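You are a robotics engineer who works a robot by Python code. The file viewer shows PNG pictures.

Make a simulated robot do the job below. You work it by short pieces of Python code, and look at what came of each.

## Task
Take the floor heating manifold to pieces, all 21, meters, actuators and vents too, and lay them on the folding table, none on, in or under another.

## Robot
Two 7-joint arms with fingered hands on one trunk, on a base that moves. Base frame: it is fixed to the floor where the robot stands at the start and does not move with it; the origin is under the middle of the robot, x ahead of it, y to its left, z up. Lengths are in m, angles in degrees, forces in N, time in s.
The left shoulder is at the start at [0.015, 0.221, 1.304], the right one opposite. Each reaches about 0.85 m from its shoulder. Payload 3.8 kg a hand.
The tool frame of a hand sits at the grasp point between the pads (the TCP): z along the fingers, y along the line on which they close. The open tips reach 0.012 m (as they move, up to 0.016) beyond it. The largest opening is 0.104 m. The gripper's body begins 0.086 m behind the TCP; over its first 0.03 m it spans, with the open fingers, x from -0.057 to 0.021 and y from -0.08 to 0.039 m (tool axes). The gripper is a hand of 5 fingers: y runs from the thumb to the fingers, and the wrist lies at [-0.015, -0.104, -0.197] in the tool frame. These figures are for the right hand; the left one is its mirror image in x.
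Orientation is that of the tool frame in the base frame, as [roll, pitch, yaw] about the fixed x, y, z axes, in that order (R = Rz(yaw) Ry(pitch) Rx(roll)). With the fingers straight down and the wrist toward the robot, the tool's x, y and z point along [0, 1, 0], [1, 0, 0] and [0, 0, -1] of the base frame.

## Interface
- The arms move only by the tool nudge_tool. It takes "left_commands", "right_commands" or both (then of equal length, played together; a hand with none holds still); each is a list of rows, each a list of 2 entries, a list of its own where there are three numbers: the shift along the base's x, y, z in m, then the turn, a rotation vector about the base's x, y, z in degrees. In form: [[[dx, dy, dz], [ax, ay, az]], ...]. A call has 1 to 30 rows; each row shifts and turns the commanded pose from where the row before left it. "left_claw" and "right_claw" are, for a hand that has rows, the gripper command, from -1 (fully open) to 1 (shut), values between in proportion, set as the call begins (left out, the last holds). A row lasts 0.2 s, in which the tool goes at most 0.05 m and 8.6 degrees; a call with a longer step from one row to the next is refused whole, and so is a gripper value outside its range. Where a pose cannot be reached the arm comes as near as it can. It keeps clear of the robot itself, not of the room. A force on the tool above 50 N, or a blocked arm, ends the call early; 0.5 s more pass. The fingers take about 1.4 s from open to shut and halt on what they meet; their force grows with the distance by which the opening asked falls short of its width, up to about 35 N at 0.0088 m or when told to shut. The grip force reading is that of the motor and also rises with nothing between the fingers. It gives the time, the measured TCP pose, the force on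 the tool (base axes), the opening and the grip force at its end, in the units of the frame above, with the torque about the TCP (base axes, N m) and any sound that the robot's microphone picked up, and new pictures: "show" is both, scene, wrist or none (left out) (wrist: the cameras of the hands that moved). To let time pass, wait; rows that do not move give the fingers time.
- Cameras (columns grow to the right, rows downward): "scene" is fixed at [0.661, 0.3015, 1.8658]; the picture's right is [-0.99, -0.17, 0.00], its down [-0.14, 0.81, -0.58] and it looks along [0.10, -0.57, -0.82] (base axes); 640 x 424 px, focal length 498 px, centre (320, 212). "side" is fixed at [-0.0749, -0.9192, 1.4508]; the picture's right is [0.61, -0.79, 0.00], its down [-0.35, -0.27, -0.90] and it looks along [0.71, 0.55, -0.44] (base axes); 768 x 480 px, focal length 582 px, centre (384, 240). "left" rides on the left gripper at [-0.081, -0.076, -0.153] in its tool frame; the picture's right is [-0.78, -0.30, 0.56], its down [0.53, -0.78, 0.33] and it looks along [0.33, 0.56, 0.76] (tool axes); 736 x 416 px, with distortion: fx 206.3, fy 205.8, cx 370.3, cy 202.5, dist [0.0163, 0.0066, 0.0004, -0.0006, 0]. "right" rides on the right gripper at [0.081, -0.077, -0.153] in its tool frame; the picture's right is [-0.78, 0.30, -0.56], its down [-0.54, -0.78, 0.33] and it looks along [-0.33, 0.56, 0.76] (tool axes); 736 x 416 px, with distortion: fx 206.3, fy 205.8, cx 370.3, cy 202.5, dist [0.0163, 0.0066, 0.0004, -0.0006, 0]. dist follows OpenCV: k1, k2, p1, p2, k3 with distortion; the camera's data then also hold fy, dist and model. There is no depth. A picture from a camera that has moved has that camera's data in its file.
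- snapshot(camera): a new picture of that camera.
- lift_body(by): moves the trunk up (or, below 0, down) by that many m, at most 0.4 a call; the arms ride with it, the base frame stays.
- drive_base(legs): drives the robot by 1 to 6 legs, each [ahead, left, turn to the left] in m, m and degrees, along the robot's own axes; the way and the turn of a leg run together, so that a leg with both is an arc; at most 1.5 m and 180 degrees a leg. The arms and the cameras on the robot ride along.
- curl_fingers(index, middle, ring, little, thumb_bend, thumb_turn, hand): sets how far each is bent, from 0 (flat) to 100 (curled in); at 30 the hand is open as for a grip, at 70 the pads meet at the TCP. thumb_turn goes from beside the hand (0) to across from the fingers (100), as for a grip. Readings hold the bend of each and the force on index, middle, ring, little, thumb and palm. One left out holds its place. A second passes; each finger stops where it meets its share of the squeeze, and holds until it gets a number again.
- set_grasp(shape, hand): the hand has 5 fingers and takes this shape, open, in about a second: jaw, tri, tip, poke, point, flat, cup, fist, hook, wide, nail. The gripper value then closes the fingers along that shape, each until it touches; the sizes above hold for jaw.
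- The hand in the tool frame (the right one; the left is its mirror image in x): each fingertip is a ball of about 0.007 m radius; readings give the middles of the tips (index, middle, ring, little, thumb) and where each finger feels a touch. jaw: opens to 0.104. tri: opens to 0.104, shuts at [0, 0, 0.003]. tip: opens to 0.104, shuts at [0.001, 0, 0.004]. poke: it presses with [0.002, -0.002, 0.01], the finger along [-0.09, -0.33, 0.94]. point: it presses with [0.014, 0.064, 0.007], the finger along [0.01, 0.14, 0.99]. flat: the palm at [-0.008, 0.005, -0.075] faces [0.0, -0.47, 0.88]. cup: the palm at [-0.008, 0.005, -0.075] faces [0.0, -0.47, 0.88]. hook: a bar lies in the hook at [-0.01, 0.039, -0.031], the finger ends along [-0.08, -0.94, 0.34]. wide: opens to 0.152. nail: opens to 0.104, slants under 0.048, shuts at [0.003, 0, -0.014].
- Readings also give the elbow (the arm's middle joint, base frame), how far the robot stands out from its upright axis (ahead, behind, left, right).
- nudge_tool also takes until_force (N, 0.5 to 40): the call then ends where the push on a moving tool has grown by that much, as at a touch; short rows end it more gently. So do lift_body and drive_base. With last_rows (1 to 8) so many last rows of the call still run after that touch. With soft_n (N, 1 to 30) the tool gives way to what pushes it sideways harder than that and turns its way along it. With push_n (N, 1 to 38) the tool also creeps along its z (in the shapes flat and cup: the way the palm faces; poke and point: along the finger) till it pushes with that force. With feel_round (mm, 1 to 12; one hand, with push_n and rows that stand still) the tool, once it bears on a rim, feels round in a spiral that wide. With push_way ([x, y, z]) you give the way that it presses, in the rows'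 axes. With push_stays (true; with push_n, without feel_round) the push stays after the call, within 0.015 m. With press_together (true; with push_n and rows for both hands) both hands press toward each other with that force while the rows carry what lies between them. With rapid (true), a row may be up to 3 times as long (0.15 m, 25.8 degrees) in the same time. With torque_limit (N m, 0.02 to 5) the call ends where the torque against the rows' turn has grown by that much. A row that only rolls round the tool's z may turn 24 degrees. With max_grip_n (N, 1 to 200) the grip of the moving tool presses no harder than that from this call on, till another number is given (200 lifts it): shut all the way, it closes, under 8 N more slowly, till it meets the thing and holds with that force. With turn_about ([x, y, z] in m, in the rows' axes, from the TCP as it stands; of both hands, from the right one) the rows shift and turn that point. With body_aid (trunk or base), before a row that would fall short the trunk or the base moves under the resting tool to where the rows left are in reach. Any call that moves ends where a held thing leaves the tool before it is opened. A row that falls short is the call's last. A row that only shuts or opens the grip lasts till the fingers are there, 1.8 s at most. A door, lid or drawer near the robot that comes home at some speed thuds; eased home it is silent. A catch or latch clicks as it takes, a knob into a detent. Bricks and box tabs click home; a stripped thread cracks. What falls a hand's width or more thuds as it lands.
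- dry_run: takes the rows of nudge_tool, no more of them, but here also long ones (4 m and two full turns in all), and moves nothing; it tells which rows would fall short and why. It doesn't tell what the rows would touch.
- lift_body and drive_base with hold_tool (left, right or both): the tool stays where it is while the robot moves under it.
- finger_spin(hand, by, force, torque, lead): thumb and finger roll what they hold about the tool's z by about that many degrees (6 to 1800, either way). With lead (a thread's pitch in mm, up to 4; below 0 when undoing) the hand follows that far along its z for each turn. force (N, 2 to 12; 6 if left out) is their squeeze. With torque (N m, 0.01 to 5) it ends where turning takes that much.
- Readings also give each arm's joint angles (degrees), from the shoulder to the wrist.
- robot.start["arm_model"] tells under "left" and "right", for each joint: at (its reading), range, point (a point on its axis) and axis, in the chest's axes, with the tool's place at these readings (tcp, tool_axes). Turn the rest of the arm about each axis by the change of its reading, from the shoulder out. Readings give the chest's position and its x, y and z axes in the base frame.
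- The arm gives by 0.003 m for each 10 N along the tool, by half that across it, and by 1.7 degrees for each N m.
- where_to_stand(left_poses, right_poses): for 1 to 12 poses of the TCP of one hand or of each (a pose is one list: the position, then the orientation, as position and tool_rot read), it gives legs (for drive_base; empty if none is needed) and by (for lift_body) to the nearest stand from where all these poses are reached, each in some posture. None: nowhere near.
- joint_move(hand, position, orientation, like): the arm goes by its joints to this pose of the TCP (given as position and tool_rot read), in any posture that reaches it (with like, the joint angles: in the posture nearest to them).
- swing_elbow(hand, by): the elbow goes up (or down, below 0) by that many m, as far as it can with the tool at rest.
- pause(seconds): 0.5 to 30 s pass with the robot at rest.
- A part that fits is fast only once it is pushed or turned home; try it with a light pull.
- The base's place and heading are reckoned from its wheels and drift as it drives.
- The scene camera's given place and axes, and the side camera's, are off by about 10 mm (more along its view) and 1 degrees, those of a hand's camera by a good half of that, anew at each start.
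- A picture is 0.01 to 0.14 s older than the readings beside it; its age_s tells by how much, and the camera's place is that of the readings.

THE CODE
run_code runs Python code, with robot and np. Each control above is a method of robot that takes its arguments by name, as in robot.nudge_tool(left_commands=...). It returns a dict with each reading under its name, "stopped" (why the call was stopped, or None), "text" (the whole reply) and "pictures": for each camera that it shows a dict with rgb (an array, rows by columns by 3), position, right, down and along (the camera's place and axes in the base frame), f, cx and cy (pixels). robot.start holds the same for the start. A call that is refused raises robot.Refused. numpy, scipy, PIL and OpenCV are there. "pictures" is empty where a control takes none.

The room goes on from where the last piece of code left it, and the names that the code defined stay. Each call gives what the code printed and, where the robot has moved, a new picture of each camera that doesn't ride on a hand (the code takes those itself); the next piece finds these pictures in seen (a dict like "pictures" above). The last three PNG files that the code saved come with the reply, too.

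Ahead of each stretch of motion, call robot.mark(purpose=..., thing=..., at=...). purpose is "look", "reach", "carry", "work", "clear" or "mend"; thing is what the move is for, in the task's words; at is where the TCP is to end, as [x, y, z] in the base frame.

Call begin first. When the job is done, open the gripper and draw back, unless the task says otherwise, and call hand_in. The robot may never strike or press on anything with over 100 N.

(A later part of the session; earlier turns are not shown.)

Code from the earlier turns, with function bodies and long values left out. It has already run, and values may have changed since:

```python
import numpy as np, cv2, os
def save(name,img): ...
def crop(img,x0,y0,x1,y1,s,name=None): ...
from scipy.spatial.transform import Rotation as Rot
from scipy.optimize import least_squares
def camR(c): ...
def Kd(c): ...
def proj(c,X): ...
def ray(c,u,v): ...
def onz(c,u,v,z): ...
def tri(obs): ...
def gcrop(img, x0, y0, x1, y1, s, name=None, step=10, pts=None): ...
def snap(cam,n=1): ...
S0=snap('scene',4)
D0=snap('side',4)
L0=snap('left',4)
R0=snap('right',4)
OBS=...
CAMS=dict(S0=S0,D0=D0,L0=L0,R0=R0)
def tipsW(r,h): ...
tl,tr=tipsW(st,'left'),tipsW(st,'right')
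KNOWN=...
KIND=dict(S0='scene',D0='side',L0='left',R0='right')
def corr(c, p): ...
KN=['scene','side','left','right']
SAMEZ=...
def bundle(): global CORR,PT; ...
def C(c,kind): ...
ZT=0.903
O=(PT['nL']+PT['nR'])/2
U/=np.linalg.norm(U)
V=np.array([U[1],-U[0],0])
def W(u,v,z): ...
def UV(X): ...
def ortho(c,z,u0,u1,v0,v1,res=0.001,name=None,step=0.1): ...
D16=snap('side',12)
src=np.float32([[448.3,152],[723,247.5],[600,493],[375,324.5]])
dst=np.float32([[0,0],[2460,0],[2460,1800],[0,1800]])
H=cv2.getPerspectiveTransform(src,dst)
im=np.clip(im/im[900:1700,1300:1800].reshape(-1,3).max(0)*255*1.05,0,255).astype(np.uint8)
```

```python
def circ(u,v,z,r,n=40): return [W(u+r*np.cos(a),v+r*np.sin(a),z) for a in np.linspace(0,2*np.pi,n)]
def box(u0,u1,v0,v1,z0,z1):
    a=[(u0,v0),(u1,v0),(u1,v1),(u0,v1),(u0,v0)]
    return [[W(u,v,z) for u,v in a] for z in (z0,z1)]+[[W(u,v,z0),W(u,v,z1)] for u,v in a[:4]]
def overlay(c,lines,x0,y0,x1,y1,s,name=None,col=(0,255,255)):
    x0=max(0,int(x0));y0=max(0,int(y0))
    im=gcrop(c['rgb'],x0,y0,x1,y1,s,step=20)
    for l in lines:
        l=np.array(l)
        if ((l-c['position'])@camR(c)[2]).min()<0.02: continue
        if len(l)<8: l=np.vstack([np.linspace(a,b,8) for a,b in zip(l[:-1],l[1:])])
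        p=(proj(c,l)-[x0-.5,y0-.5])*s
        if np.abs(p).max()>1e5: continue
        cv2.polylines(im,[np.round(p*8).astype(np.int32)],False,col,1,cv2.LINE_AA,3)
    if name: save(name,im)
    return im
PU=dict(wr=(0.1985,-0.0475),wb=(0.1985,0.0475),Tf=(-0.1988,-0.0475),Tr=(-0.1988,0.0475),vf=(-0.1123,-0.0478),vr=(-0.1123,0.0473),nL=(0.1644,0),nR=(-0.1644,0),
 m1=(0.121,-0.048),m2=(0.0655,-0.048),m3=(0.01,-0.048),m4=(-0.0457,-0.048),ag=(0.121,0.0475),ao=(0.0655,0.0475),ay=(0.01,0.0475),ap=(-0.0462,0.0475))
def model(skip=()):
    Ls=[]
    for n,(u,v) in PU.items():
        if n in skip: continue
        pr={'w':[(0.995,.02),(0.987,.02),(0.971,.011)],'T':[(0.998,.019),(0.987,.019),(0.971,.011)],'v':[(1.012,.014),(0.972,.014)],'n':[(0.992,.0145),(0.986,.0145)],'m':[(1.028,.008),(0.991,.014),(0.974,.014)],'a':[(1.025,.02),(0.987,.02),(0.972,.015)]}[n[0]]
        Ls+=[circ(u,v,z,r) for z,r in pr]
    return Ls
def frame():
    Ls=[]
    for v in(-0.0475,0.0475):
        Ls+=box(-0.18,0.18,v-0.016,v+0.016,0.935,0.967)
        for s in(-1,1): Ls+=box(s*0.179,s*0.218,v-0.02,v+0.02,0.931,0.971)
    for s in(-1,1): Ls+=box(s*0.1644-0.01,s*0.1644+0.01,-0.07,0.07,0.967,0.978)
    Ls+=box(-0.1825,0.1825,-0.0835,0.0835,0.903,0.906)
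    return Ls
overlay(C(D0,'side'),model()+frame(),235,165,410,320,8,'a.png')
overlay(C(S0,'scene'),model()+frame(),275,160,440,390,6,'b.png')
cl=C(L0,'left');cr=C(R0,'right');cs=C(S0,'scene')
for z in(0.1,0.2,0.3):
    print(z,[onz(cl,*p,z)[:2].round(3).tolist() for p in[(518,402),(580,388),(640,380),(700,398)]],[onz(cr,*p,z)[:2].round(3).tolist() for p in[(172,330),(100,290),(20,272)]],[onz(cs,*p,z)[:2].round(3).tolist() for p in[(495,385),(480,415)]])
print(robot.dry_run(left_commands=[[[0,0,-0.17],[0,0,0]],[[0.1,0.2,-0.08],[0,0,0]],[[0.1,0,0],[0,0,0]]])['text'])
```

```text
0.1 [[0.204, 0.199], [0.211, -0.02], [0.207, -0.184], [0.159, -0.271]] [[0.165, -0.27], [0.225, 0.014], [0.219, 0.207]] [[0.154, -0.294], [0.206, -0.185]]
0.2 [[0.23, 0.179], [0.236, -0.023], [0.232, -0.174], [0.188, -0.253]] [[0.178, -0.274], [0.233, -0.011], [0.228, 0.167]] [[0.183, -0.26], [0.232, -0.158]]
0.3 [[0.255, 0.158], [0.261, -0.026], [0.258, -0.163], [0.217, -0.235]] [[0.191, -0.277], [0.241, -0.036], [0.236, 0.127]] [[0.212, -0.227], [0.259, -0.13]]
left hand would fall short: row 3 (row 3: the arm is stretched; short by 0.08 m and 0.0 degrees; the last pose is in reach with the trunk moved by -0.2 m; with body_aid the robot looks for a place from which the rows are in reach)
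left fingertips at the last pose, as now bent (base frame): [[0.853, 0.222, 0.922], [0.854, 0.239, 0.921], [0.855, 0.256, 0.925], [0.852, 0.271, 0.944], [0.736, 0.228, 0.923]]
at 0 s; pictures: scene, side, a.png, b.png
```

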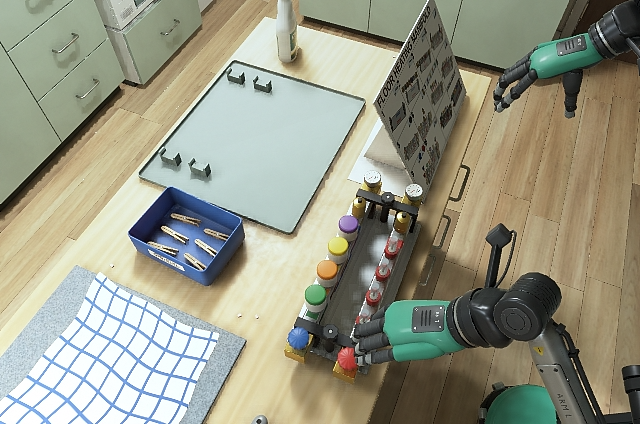

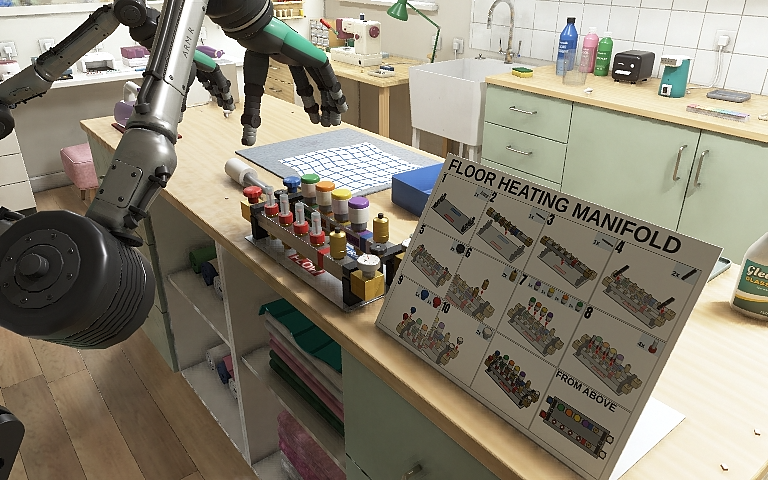

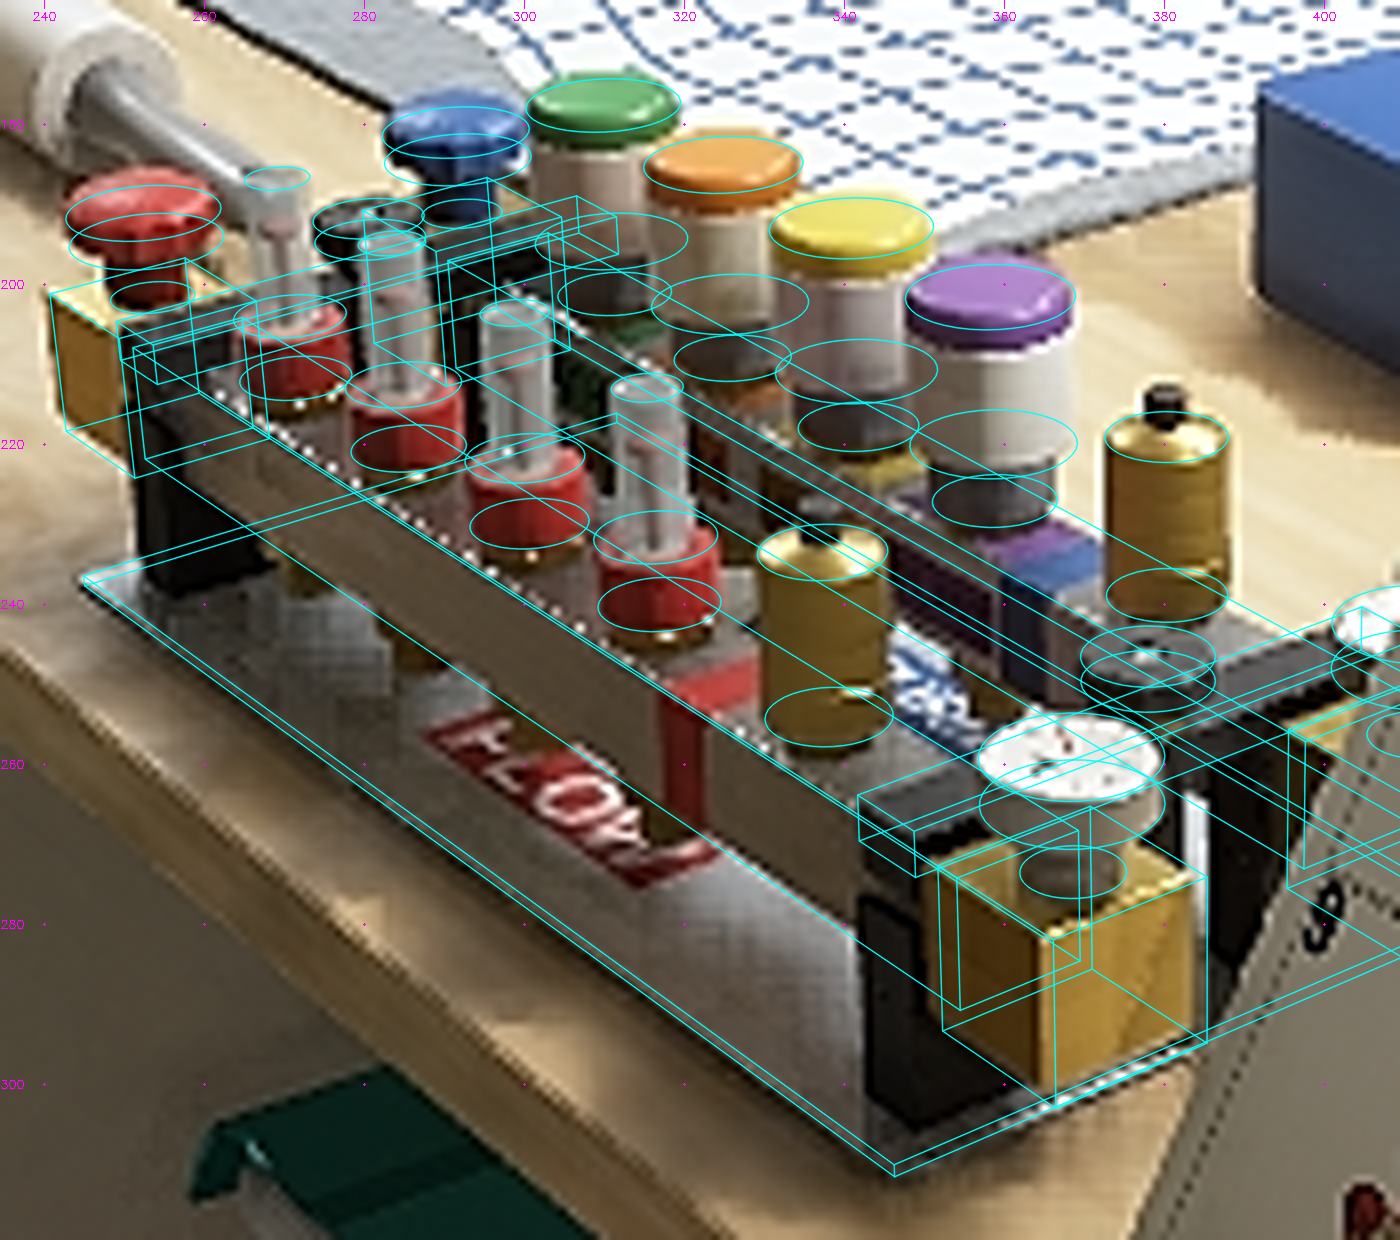

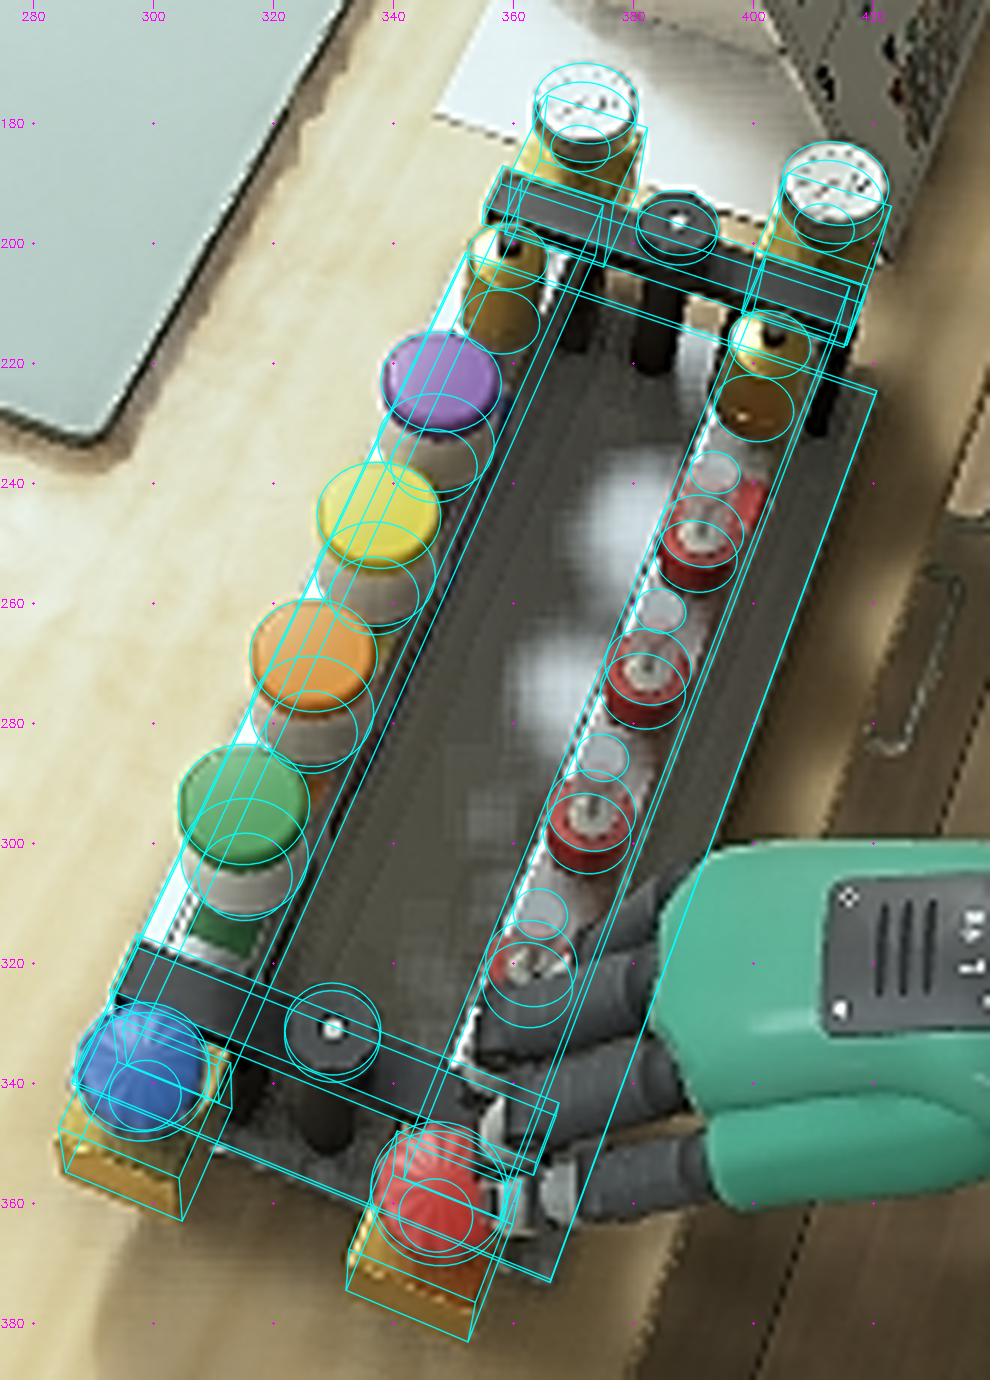

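```python
TH=np.degrees(np.arctan2(V[1],V[0]))
tgt=W(0.0,-0.47,0)[:2]; x0,y0,h0=robot.start['robot x, y, heading']
th=np.radians(TH-h0); d=tgt-np.array([x0,y0])
a=np.radians(h0)+th/2
leg=np.array([[np.cos(a),np.sin(a)],[-np.sin(a),np.cos(a)]])@d/np.sinc(th/2/np.pi)
print(leg,np.degrees(th))
robot.mark(purpose='reach',thing='floor heating manifold',at=[round(float(x),3) for x in W(0.03,0.125,1.176)])
last=robot.drive_base(legs=[[float(leg[0]),float(leg[1]),float(np.degrees(th))]])
print(last['text'])
L1=snap('left',3);R1=snap('right',3)
crop(L1['rgb'],0,0,736,416,2,'a.png');crop(R1['rgb'],0,0,736,416,2,'b.png')
```

```text
[ 0.22330511 -0.06950383] -13.379073102946093
t: 2.9
left_position: [0.7965, -0.2083, 1.174]
left_tool_rot: [-179.9, 0.0, 76.3]
left_ft_force: [0.0, 0.3, 0.2]
left_torque: [0.01, 0.01, 0.01]
left_gripper_width: 0.1034
left_finger_force: 0.0
left_shape: jaw
left_bend: [30.0, 30.0, 30.0, 30.0, 30.0, 97.0]
left_finger forces: [0.0, 0.0, 0.0, 0.0, 0.0, 0.1]
left_fingertips: [[-0.0062, 0.058, 0.003], [0.0107, 0.0597, 0.0048], [0.0278, 0.06, -0.0008], [0.043, 0.0576, -0.019], [-0.0011, -0.0597, 0.0008]]
left_joint angles: [67.4, 8.9, -43.3, 80.5, 25.9, -96.8, 40.3]
left_elbow: [0.5523, 0.0767, 1.2084]
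right_position: [0.5199, -0.5759, 1.2557]
right_tool_rot: [-179.9, 0.0, 76.4]
right_ft_force: [-0.2, 0.0, 0.1]
right_torque: [-0.02, -0.04, 0.01]
right_gripper_width: 0.1035
right_finger_force: 0.1
right_shape: jaw
right_bend: [30.0, 30.0, 30.0, 30.0, 30.0, 97.0]
right_finger forces: [0.0, 0.1, 0.1, 0.1, 0.0, 0.1]
right_fingertips: [[0.0064, 0.0579, 0.0038], [-0.0106, 0.059, 0.0037], [-0.0289, 0.0586, -0.0003], [-0.0428, 0.0563, -0.0185], [0.0001, -0.0588, 0.0024]]
right_joint angles: [28.8, 66.5, 12.1, 116.1, 69.8, -101.7, 19.6]
right_elbow: [0.1839, -0.5925, 1.221]
trunk travel left (down, up): [-0.375, 0.081]
robot x, y, heading: [0.2052, -0.0926, -13.7]
stands out: [0.672, 0.359, 0.332, 0.565]
chest position: [0.1863, -0.089, 1.3053]
chest axes: [[0.9716, -0.2356, -0.02], [0.2356, 0.9718, 0.0002], [0.0194, -0.0049, 0.9998]]
at 3 s; pictures: scene, side, a.png, b.png
```

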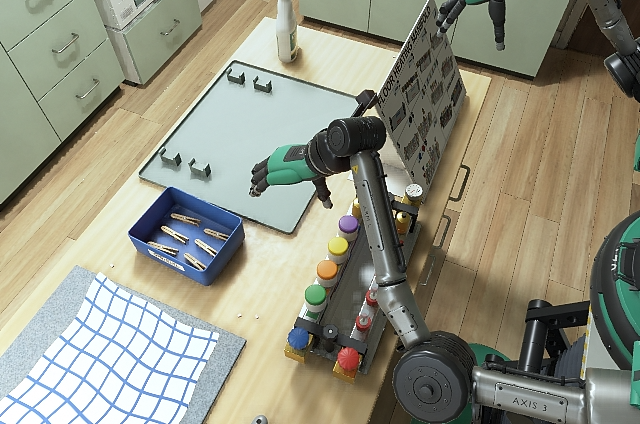

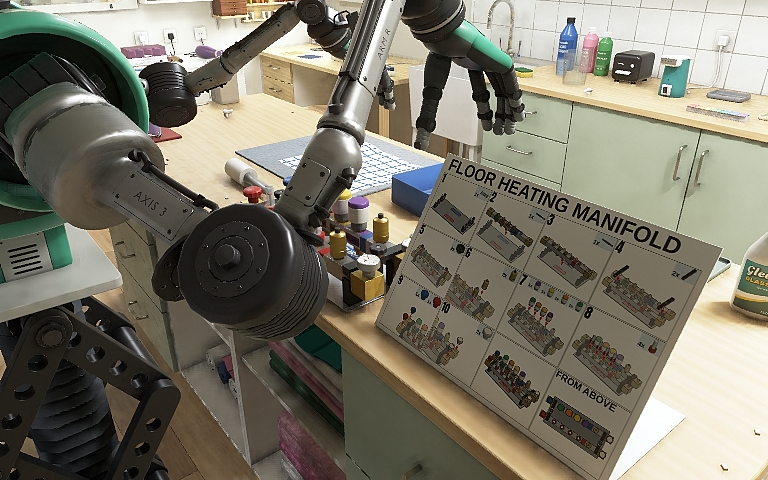

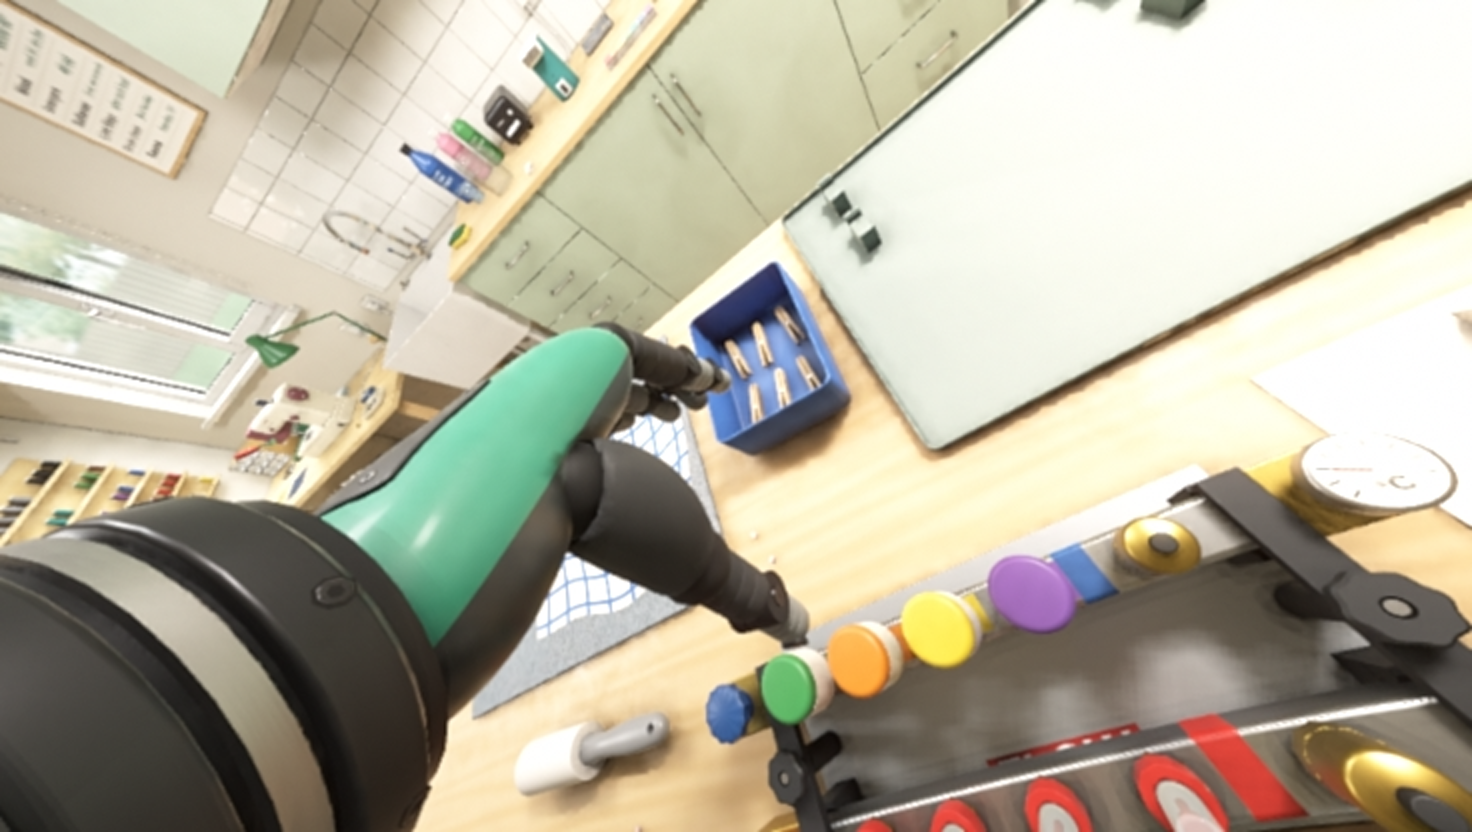

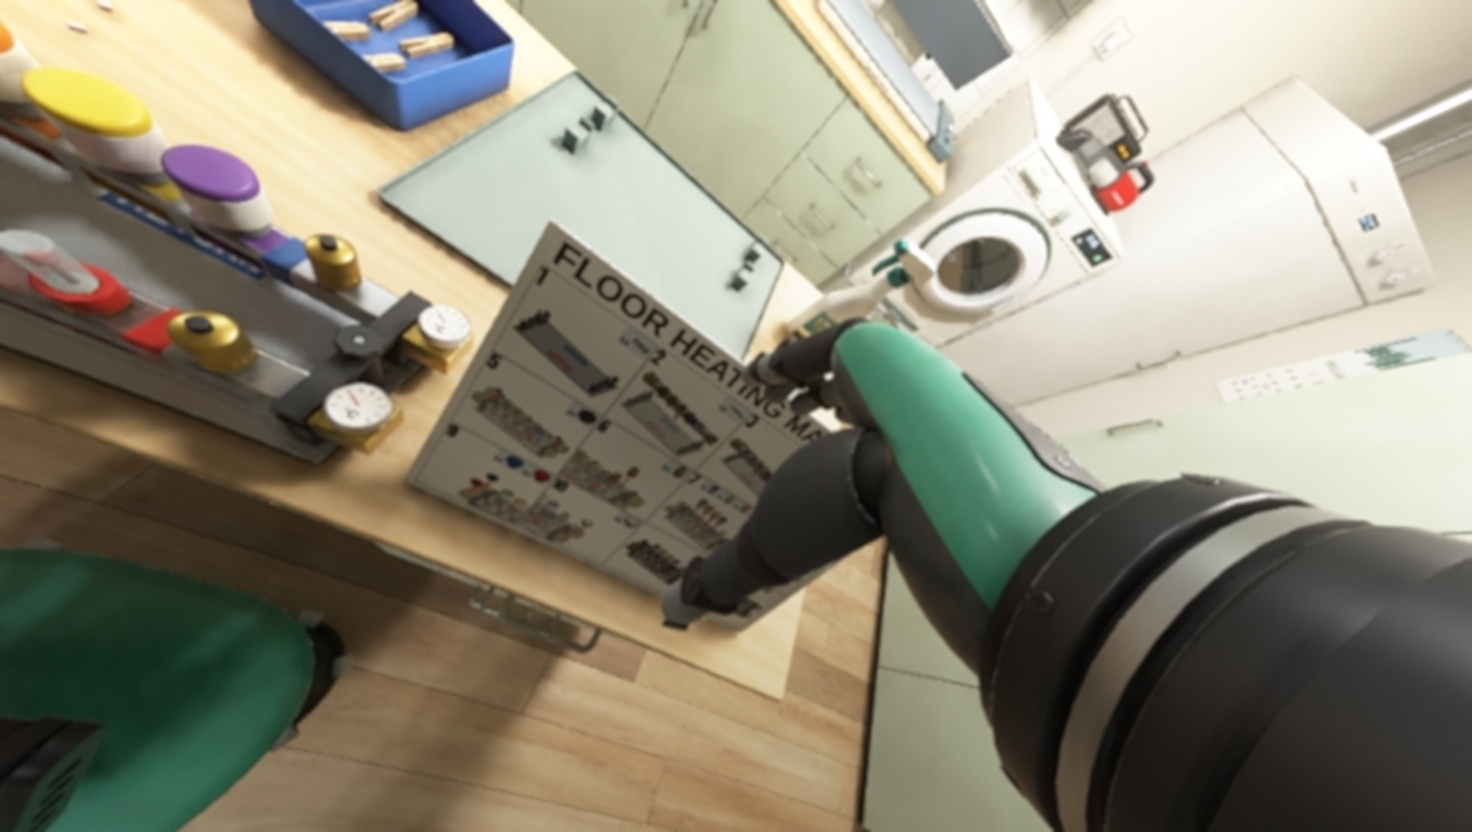

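```python
overlay(C(L1,'left'),model()+frame(),340,250,560,416,6,'a.png')
overlay(C(L1,'left'),model()+frame(),530,190,736,416,6,'b.png')
overlay(C(R1,'right'),model()+frame(),0,20,260,250,5,'c.png')
```

```text
at 3 s; pictures: a.png, b.png, c.png
```

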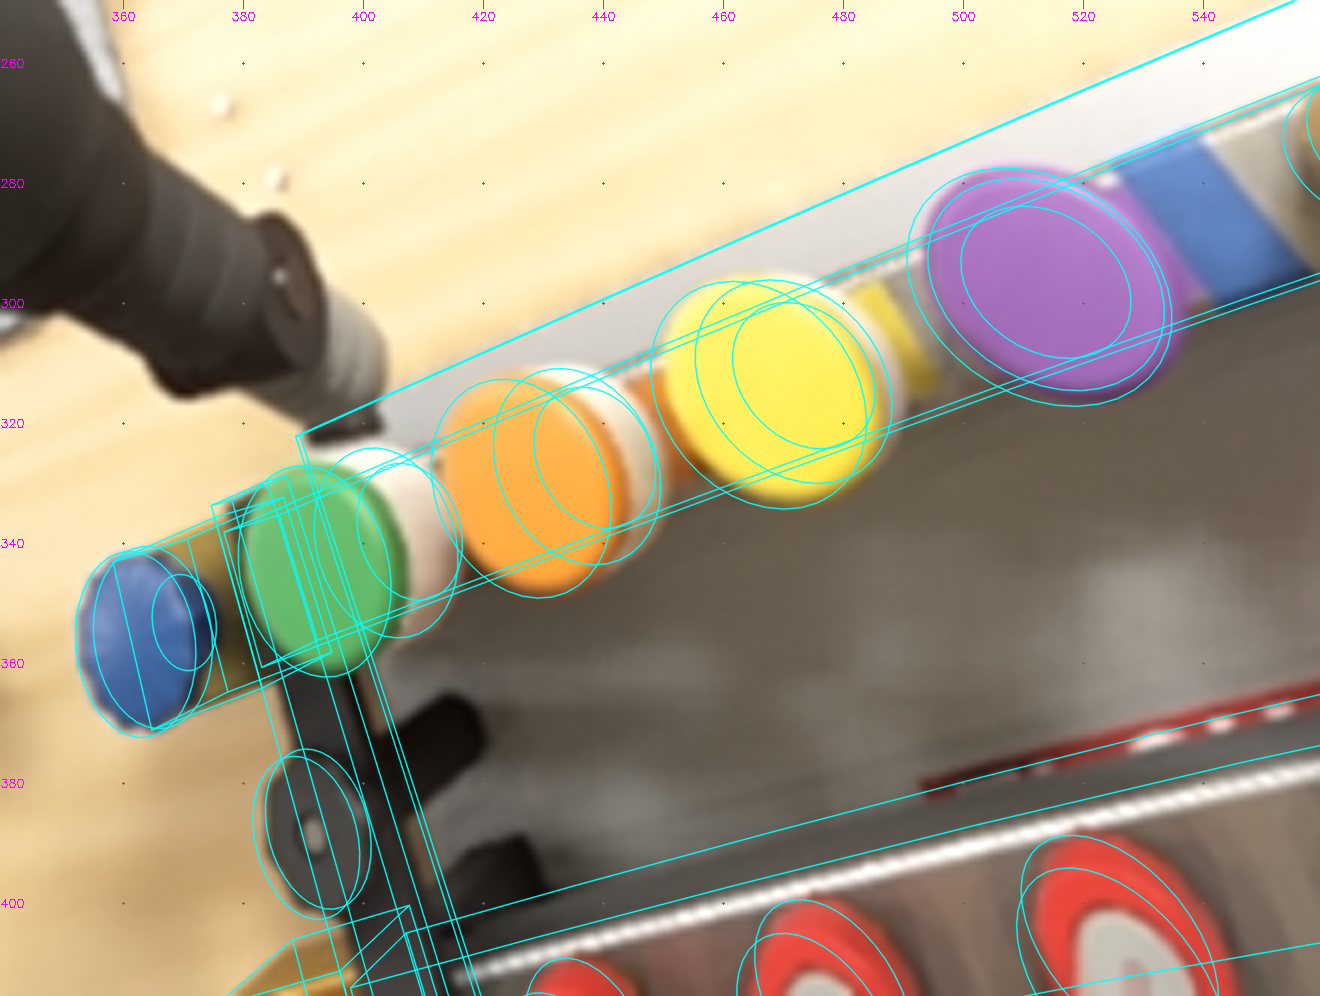

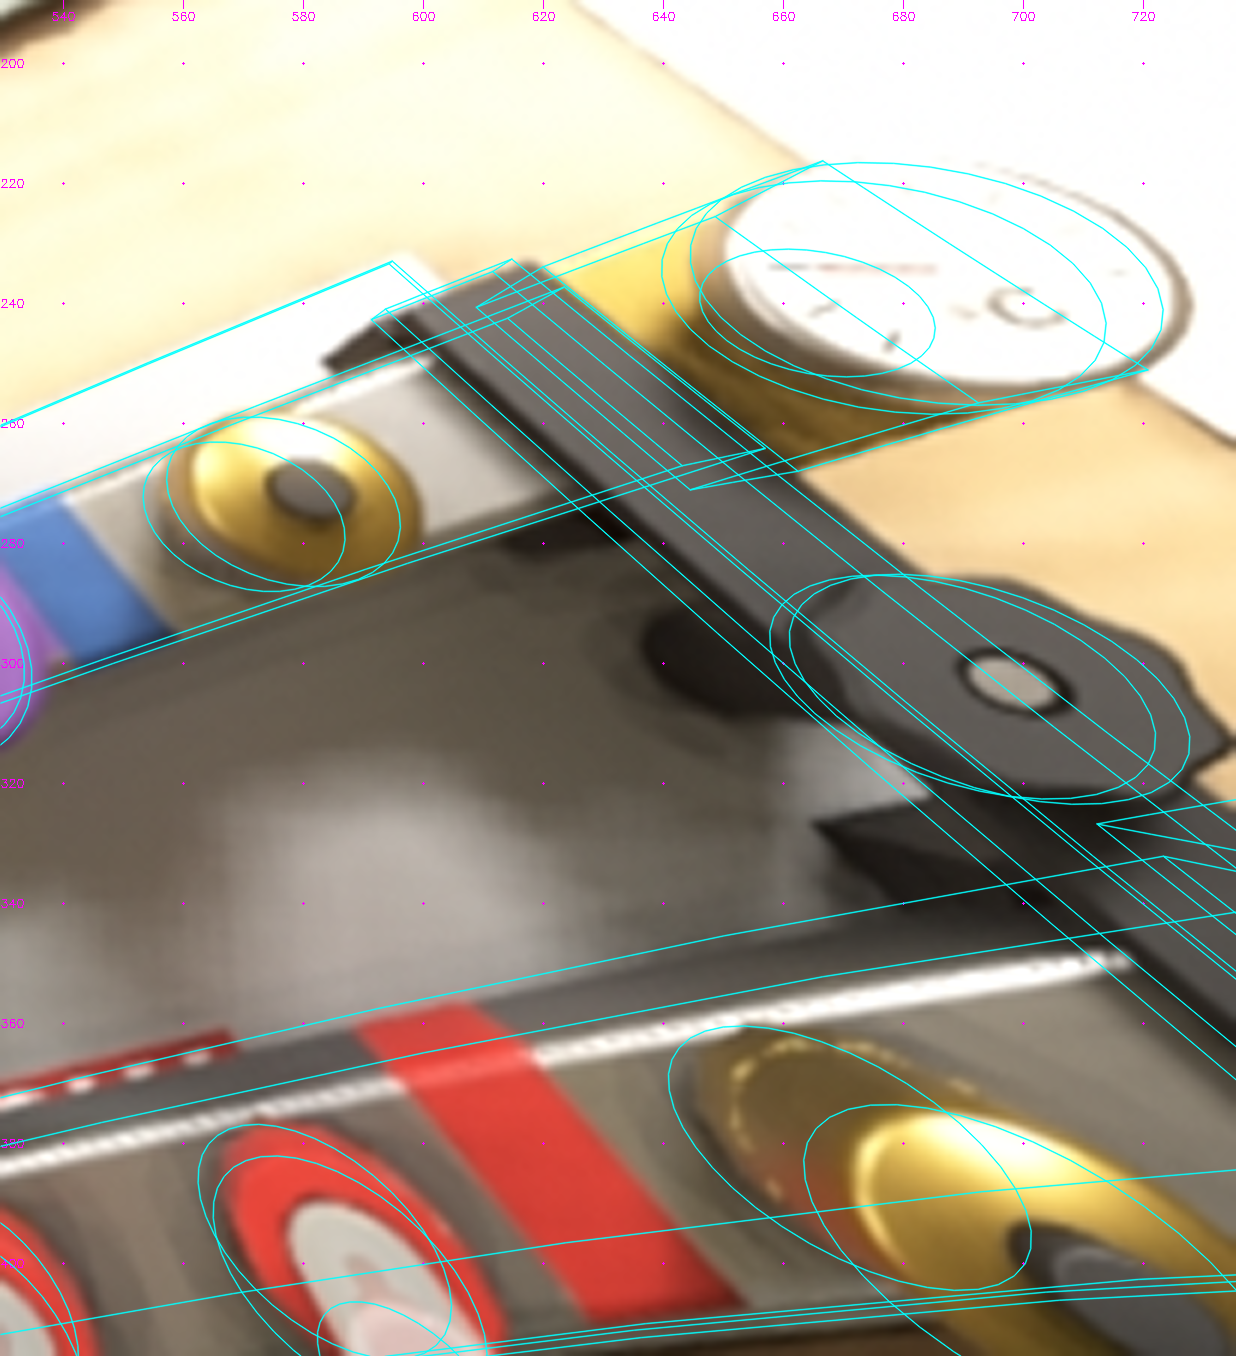

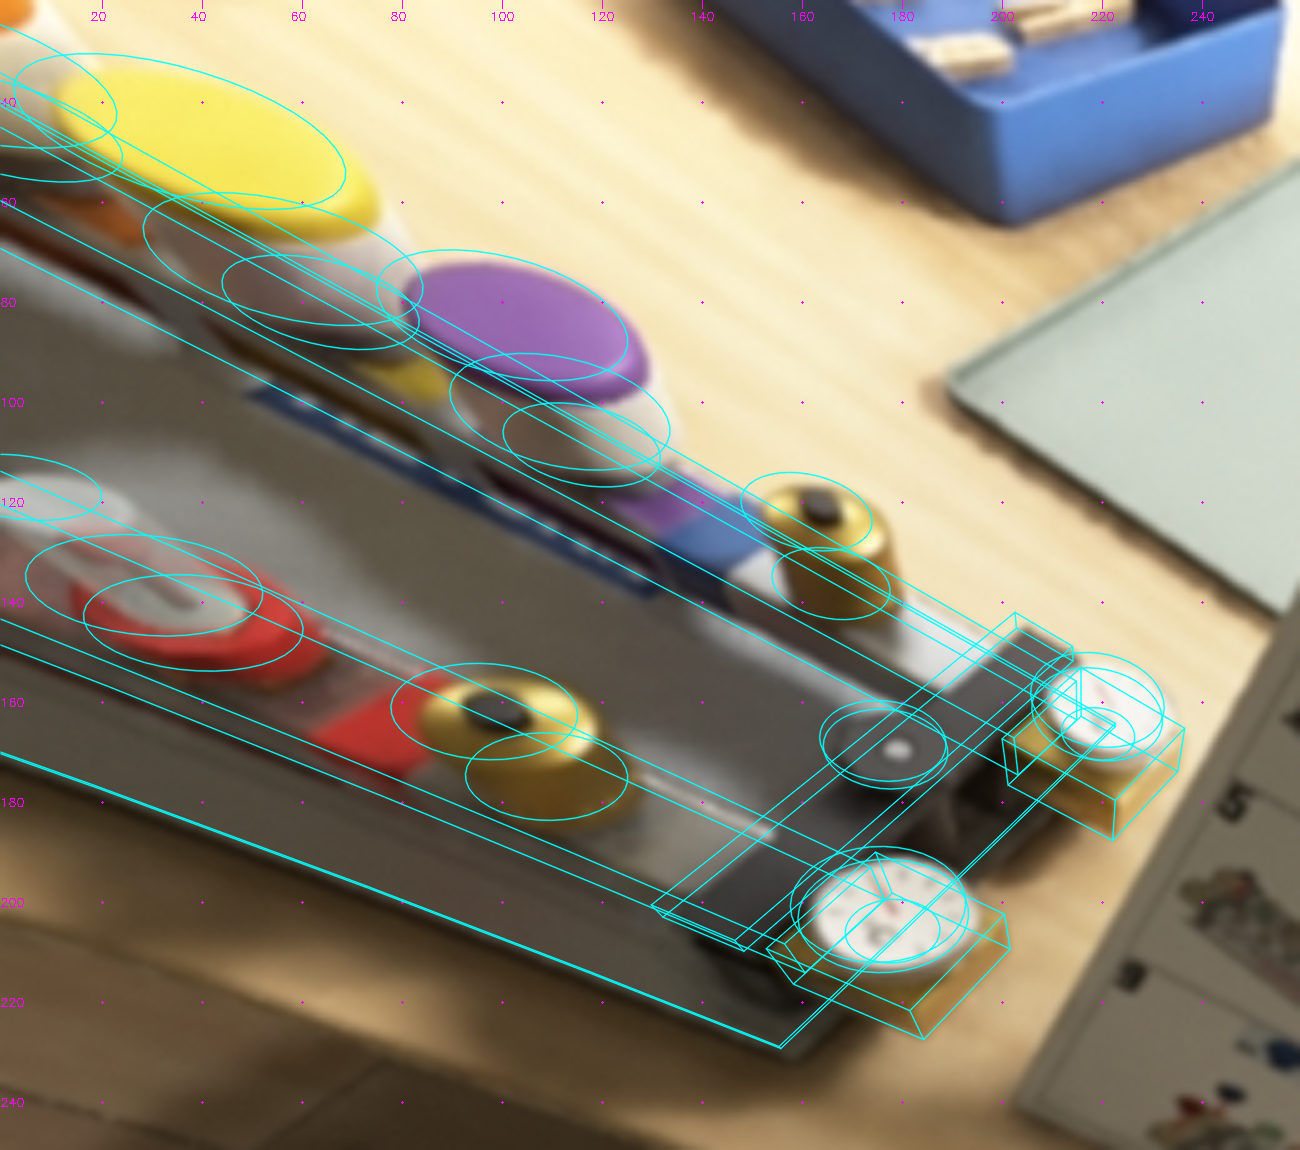

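```python
S1=snap('scene',3);D1=snap('side',3)
tl1,tr1=tipsW(last,'left'),tipsW(last,'right')
OBS['L1']=dict(ag=(393.3,344.3),ao=(428.3,330),ay=(469,314),ap=(515.5,296),nL=(391.7,388.7),vr=(581.3,271),Tr=(685.5,234.3),nR=(698.5,303),k1=(376.5,267),k2=(385.3,279.3),pap=(626,189.5))
OBS['R1']=dict(ay=(42,48.5),ap=(104,84.3),vr=(163.5,120.3),vf=(97.5,161.5),nR=(179,169.3),Tf=(178.7,201.5),Tr=(222,162),bNR=(199,40),sTL=(276,110.5),sBL=(203,241.5))
CAMS.update(L1=L1,R1=R1);KIND.update(L1='left',R1='right')
def drift(c,d):
    # reported frame -> first frame
    Rz=Rot.from_euler('z',d[2]).as_matrix(); e=dict(c)
    e['position']=Rz@(np.array(c['position'])-O0)+O0+np.array([d[0],d[1],0])
    for k in('right','down','along'): e[k]=Rz@np.array(c[k])
    return e
O0=O.copy()
def bundle2():
    global CORR,PT,DR
    names=list(PT); X0=np.array([PT[n] for n in names])
    def res(x,show=False):
        cp={k:x[6*i:6*i+6] for i,k in enumerate(KN)}; d=x[24:27]; X=dict(zip(names,x[27:].reshape(-1,3))); r=[]
        cc={k:corr(CAMS[k],cp[KIND[k]]) for k in CAMS}
        for k in cc:
            if k[1]!='0': cc[k]=drift(cc[k],d)
        for k,o in OBS.items():
            ns=[n for n in o if n in X]
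            e=proj(cc[k],[X[n] for n in ns])-np.array([o[n] for n in ns]); r+=list(e.ravel()/0.5)
            if show: print(k,np.sqrt((e**2).mean()).round(2),[(n,ee.round(1).tolist()) for n,ee in zip(ns,e) if np.abs(ee).max()>1.0])
        for k,Xk,uv in KNOWN:
            e=proj(cc[k],Xk)[0]-uv; r+=list(e/1.0)
        for k in KN:
            s=(1 if k in('scene','side') else .6)
            r+=list(cp[k][:3]/(np.array([.006,.006,.012])*s))+list(cp[k][3:]/np.radians(.7*s))
        for g in SAMEZ:
            z=np.array([X[n][2] for n in g if n in X]); r+=list((z-z.mean())/0.0007)
        return np.array(r)
    s=least_squares(res,np.r_[np.concatenate([CORR[k] for k in KN]),0,0,0,X0.ravel()],loss='soft_l1',x_scale=0.01)
    res(s.x,True)
    CORR={k:s.x[6*i:6*i+6] for i,k in enumerate(KN)}; DR=s.x[24:27]; PT=dict(zip(names,s.x[27:].reshape(-1,3)))
    for k in KN: print(k,(CORR[k][:3]*1000).round(1),np.degrees(CORR[k][3:]).round(2))
    print('drift',DR[:2]*1000,np.degrees(DR[2]))
bundle2()
def tonow(X): return Rot.from_euler('z',-DR[2]).as_matrix()@(np.array(X)-O0-np.array([DR[0],DR[1],0]))+O0
def C(c,kind):
    c=corr(c,CORR[kind])
    if kind in('scene','side'):
        Rz=Rot.from_euler('z',-DR[2]).as_matrix(); c['position']=tonow(c['position'])
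        for k in('right','down','along'): c[k]=Rz@c[k]
    return c
a,b=tonow(PT['nL']),tonow(PT['nR'])
O=(a+b)/2;O[2]=0;U=a-b;U[2]=0;U/=np.linalg.norm(U);V=np.array([U[1],-U[0],0]);TH=np.degrees(np.arctan2(V[1],V[0]))
print(O,TH)
for n,X in PT.items(): print(n,UV(tonow(X)).round(4))
gcrop(S1['rgb'],235,160,345,220,10,'a.png',pts=proj(C(S1,'scene'),tl1))
gcrop(D1['rgb'],370,70,540,160,8,'b.png',pts=np.vstack([proj(C(D1,'side'),tl1),proj(C(D1,'side'),tr1)]))
robot.mark(purpose='reach',thing='blue handwheel',at=[round(float(x),3) for x in W(*PU['wb'],0.99)])
last=robot.set_grasp(shape='tri',hand='left'); print(last['text'])
```

```text
S0 0.29 []
D0 0.3 []
L0 0.29 [('ap', [-0.0, 1.1])]
R0 0.44 [('bNR', [1.7, -0.9])]
L1 0.41 [('vr', [1.6, -0.4])]
R1 0.51 [('bNR', [-1.8, 0.7])]
scene [-6.7 -1.3 10.6] [0.37 0.08 0.19]
side [2.1 0.3 5. ] [ 0.06  0.1  -0.01]
left [-0.1  1.2  0.2] [-0.24  0.   -0.13]
right [ 3.1  3.5 -4.8] [ 0.36 -0.47  0.39]
drift [1.78236053 3.40667483] -0.0029233886105972354
[ 0.66908474 -0.20535371  0.        ] -13.072642217180748
Tf [-0.1988 -0.0473  0.9969]
Tr [-0.1997  0.0481  0.996 ]
ag [0.1207 0.0472 1.0263]
ao [0.0651 0.0471 1.0259]
ap [-0.0467  0.0472  1.0268]
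ay [0.0092 0.0473 1.0263]
bFL [0.1227 0.4762 0.9688]
bFR [-0.0177  0.4622  0.9689]
bNL [0.1387 0.2865 0.969 ]
bNR [-0.0029  0.2755  0.9686]
c2 [ 0.0659 -0.0489  0.9902]
c3 [ 0.0103 -0.0484  0.9901]
c4 [-0.0445 -0.0489  0.9901]
cl [0.224  0.2132 0.9079]
k1 [0.1729 0.1956 0.9022]
k2 [0.1614 0.1615 0.9025]
k3 [0.1792 0.5042 0.9022]
k4 [ 0.4145 -0.0159  0.9022]
m1 [ 0.121  -0.0486  1.0277]
m2 [ 0.0655 -0.0482  1.0281]
m3 [ 0.0098 -0.0481  1.028 ]
m4 [-0.046  -0.0487  1.0276]
mFL [0.7257 0.5829 0.907 ]
mFR [0.2089 0.5731 0.9068]
mNR [0.2147 0.1565 0.9068]
nL [0.1646 0.     0.992 ]
nR [-0.1646 -0.      0.9917]
pNL [ 0.1833 -0.0846  0.9032]
pNR [-0.1824 -0.0831  0.9027]
pap [-0.2452  0.1195  0.9022]
sBL [-0.2473 -0.0726  0.9046]
sBR [-0.6573 -0.0768  0.9033]
sTL [-0.2474  0.0775  1.1635]
tNR [-0.7515 -0.1261  0.9022]
vf [-0.1131 -0.0487  1.0219]
vr [-0.1132  0.0475  1.0219]
wb [0.1985 0.0477 0.9985]
wr [ 0.1986 -0.0476  0.9988]
t: 3.8
left_position: [0.7941, -0.2071, 1.1762]
left_tool_rot: [-180.0, 0.0, 76.3]
left_ft_force: [0.4, 0.2, 0.0]
left_torque: [0.03, 0.02, -0.03]
left_gripper_width: 0.1022
left_finger_force: 0.1
left_shape: tri
left_bend: [31.0, 30.0, 93.0, 92.0, 30.0, 97.0]
left_finger forces: [0.0, 0.0, 0.0, 0.0, 0.1, 0.0]
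left_fingertips: [[-0.0081, 0.0584, 0.0032], [0.0087, 0.0595, 0.0034], [0.0252, -0.0066, -0.0515], [0.0354, -0.0088, -0.0556], [-0.0011, -0.0597, 0.0008]]
left_joint angles: [67.4, 8.9, -43.3, 80.5, 25.9, -96.8, 40.3]
left_elbow: [0.5523, 0.0767, 1.2084]
right_position: [0.5182, -0.5746, 1.2556]
right_tool_rot: [180.0, 0.0, 76.4]
right_ft_force: [-0.1, -0.3, 0.2]
right_torque: [0.01, 0.02, -0.03]
right_gripper_width: 0.1035
right_finger_force: 0.0
right_shape: jaw
right_bend: [30.0, 30.0, 30.0, 30.0, 30.0, 97.0]
right_finger forces: [0.1, 0.0, 0.0, 0.1, 0.0, 0.0]
right_fingertips: [[0.0064, 0.0579, 0.0038], [-0.0106, 0.059, 0.0037], [-0.0289, 0.0586, -0.0003], [-0.0428, 0.0563, -0.0185], [0.0001, -0.0588, 0.0024]]
right_joint angles: [28.9, 66.5, 12.1, 116.1, 69.8, -101.7, 19.6]
right_elbow: [0.1813, -0.594, 1.2194]
trunk travel left (down, up): [-0.375, 0.081]
robot x, y, heading: [0.205, -0.0925, -13.7]
stands out: [0.671, 0.359, 0.332, 0.565]
chest position: [0.1843, -0.0894, 1.3051]
chest axes: [[0.9717, -0.2356, -0.0188], [0.2356, 0.9718, 0.0001], [0.0183, -0.0045, 0.9998]]
at 4 s; pictures: scene, side, a.png, b.png
```

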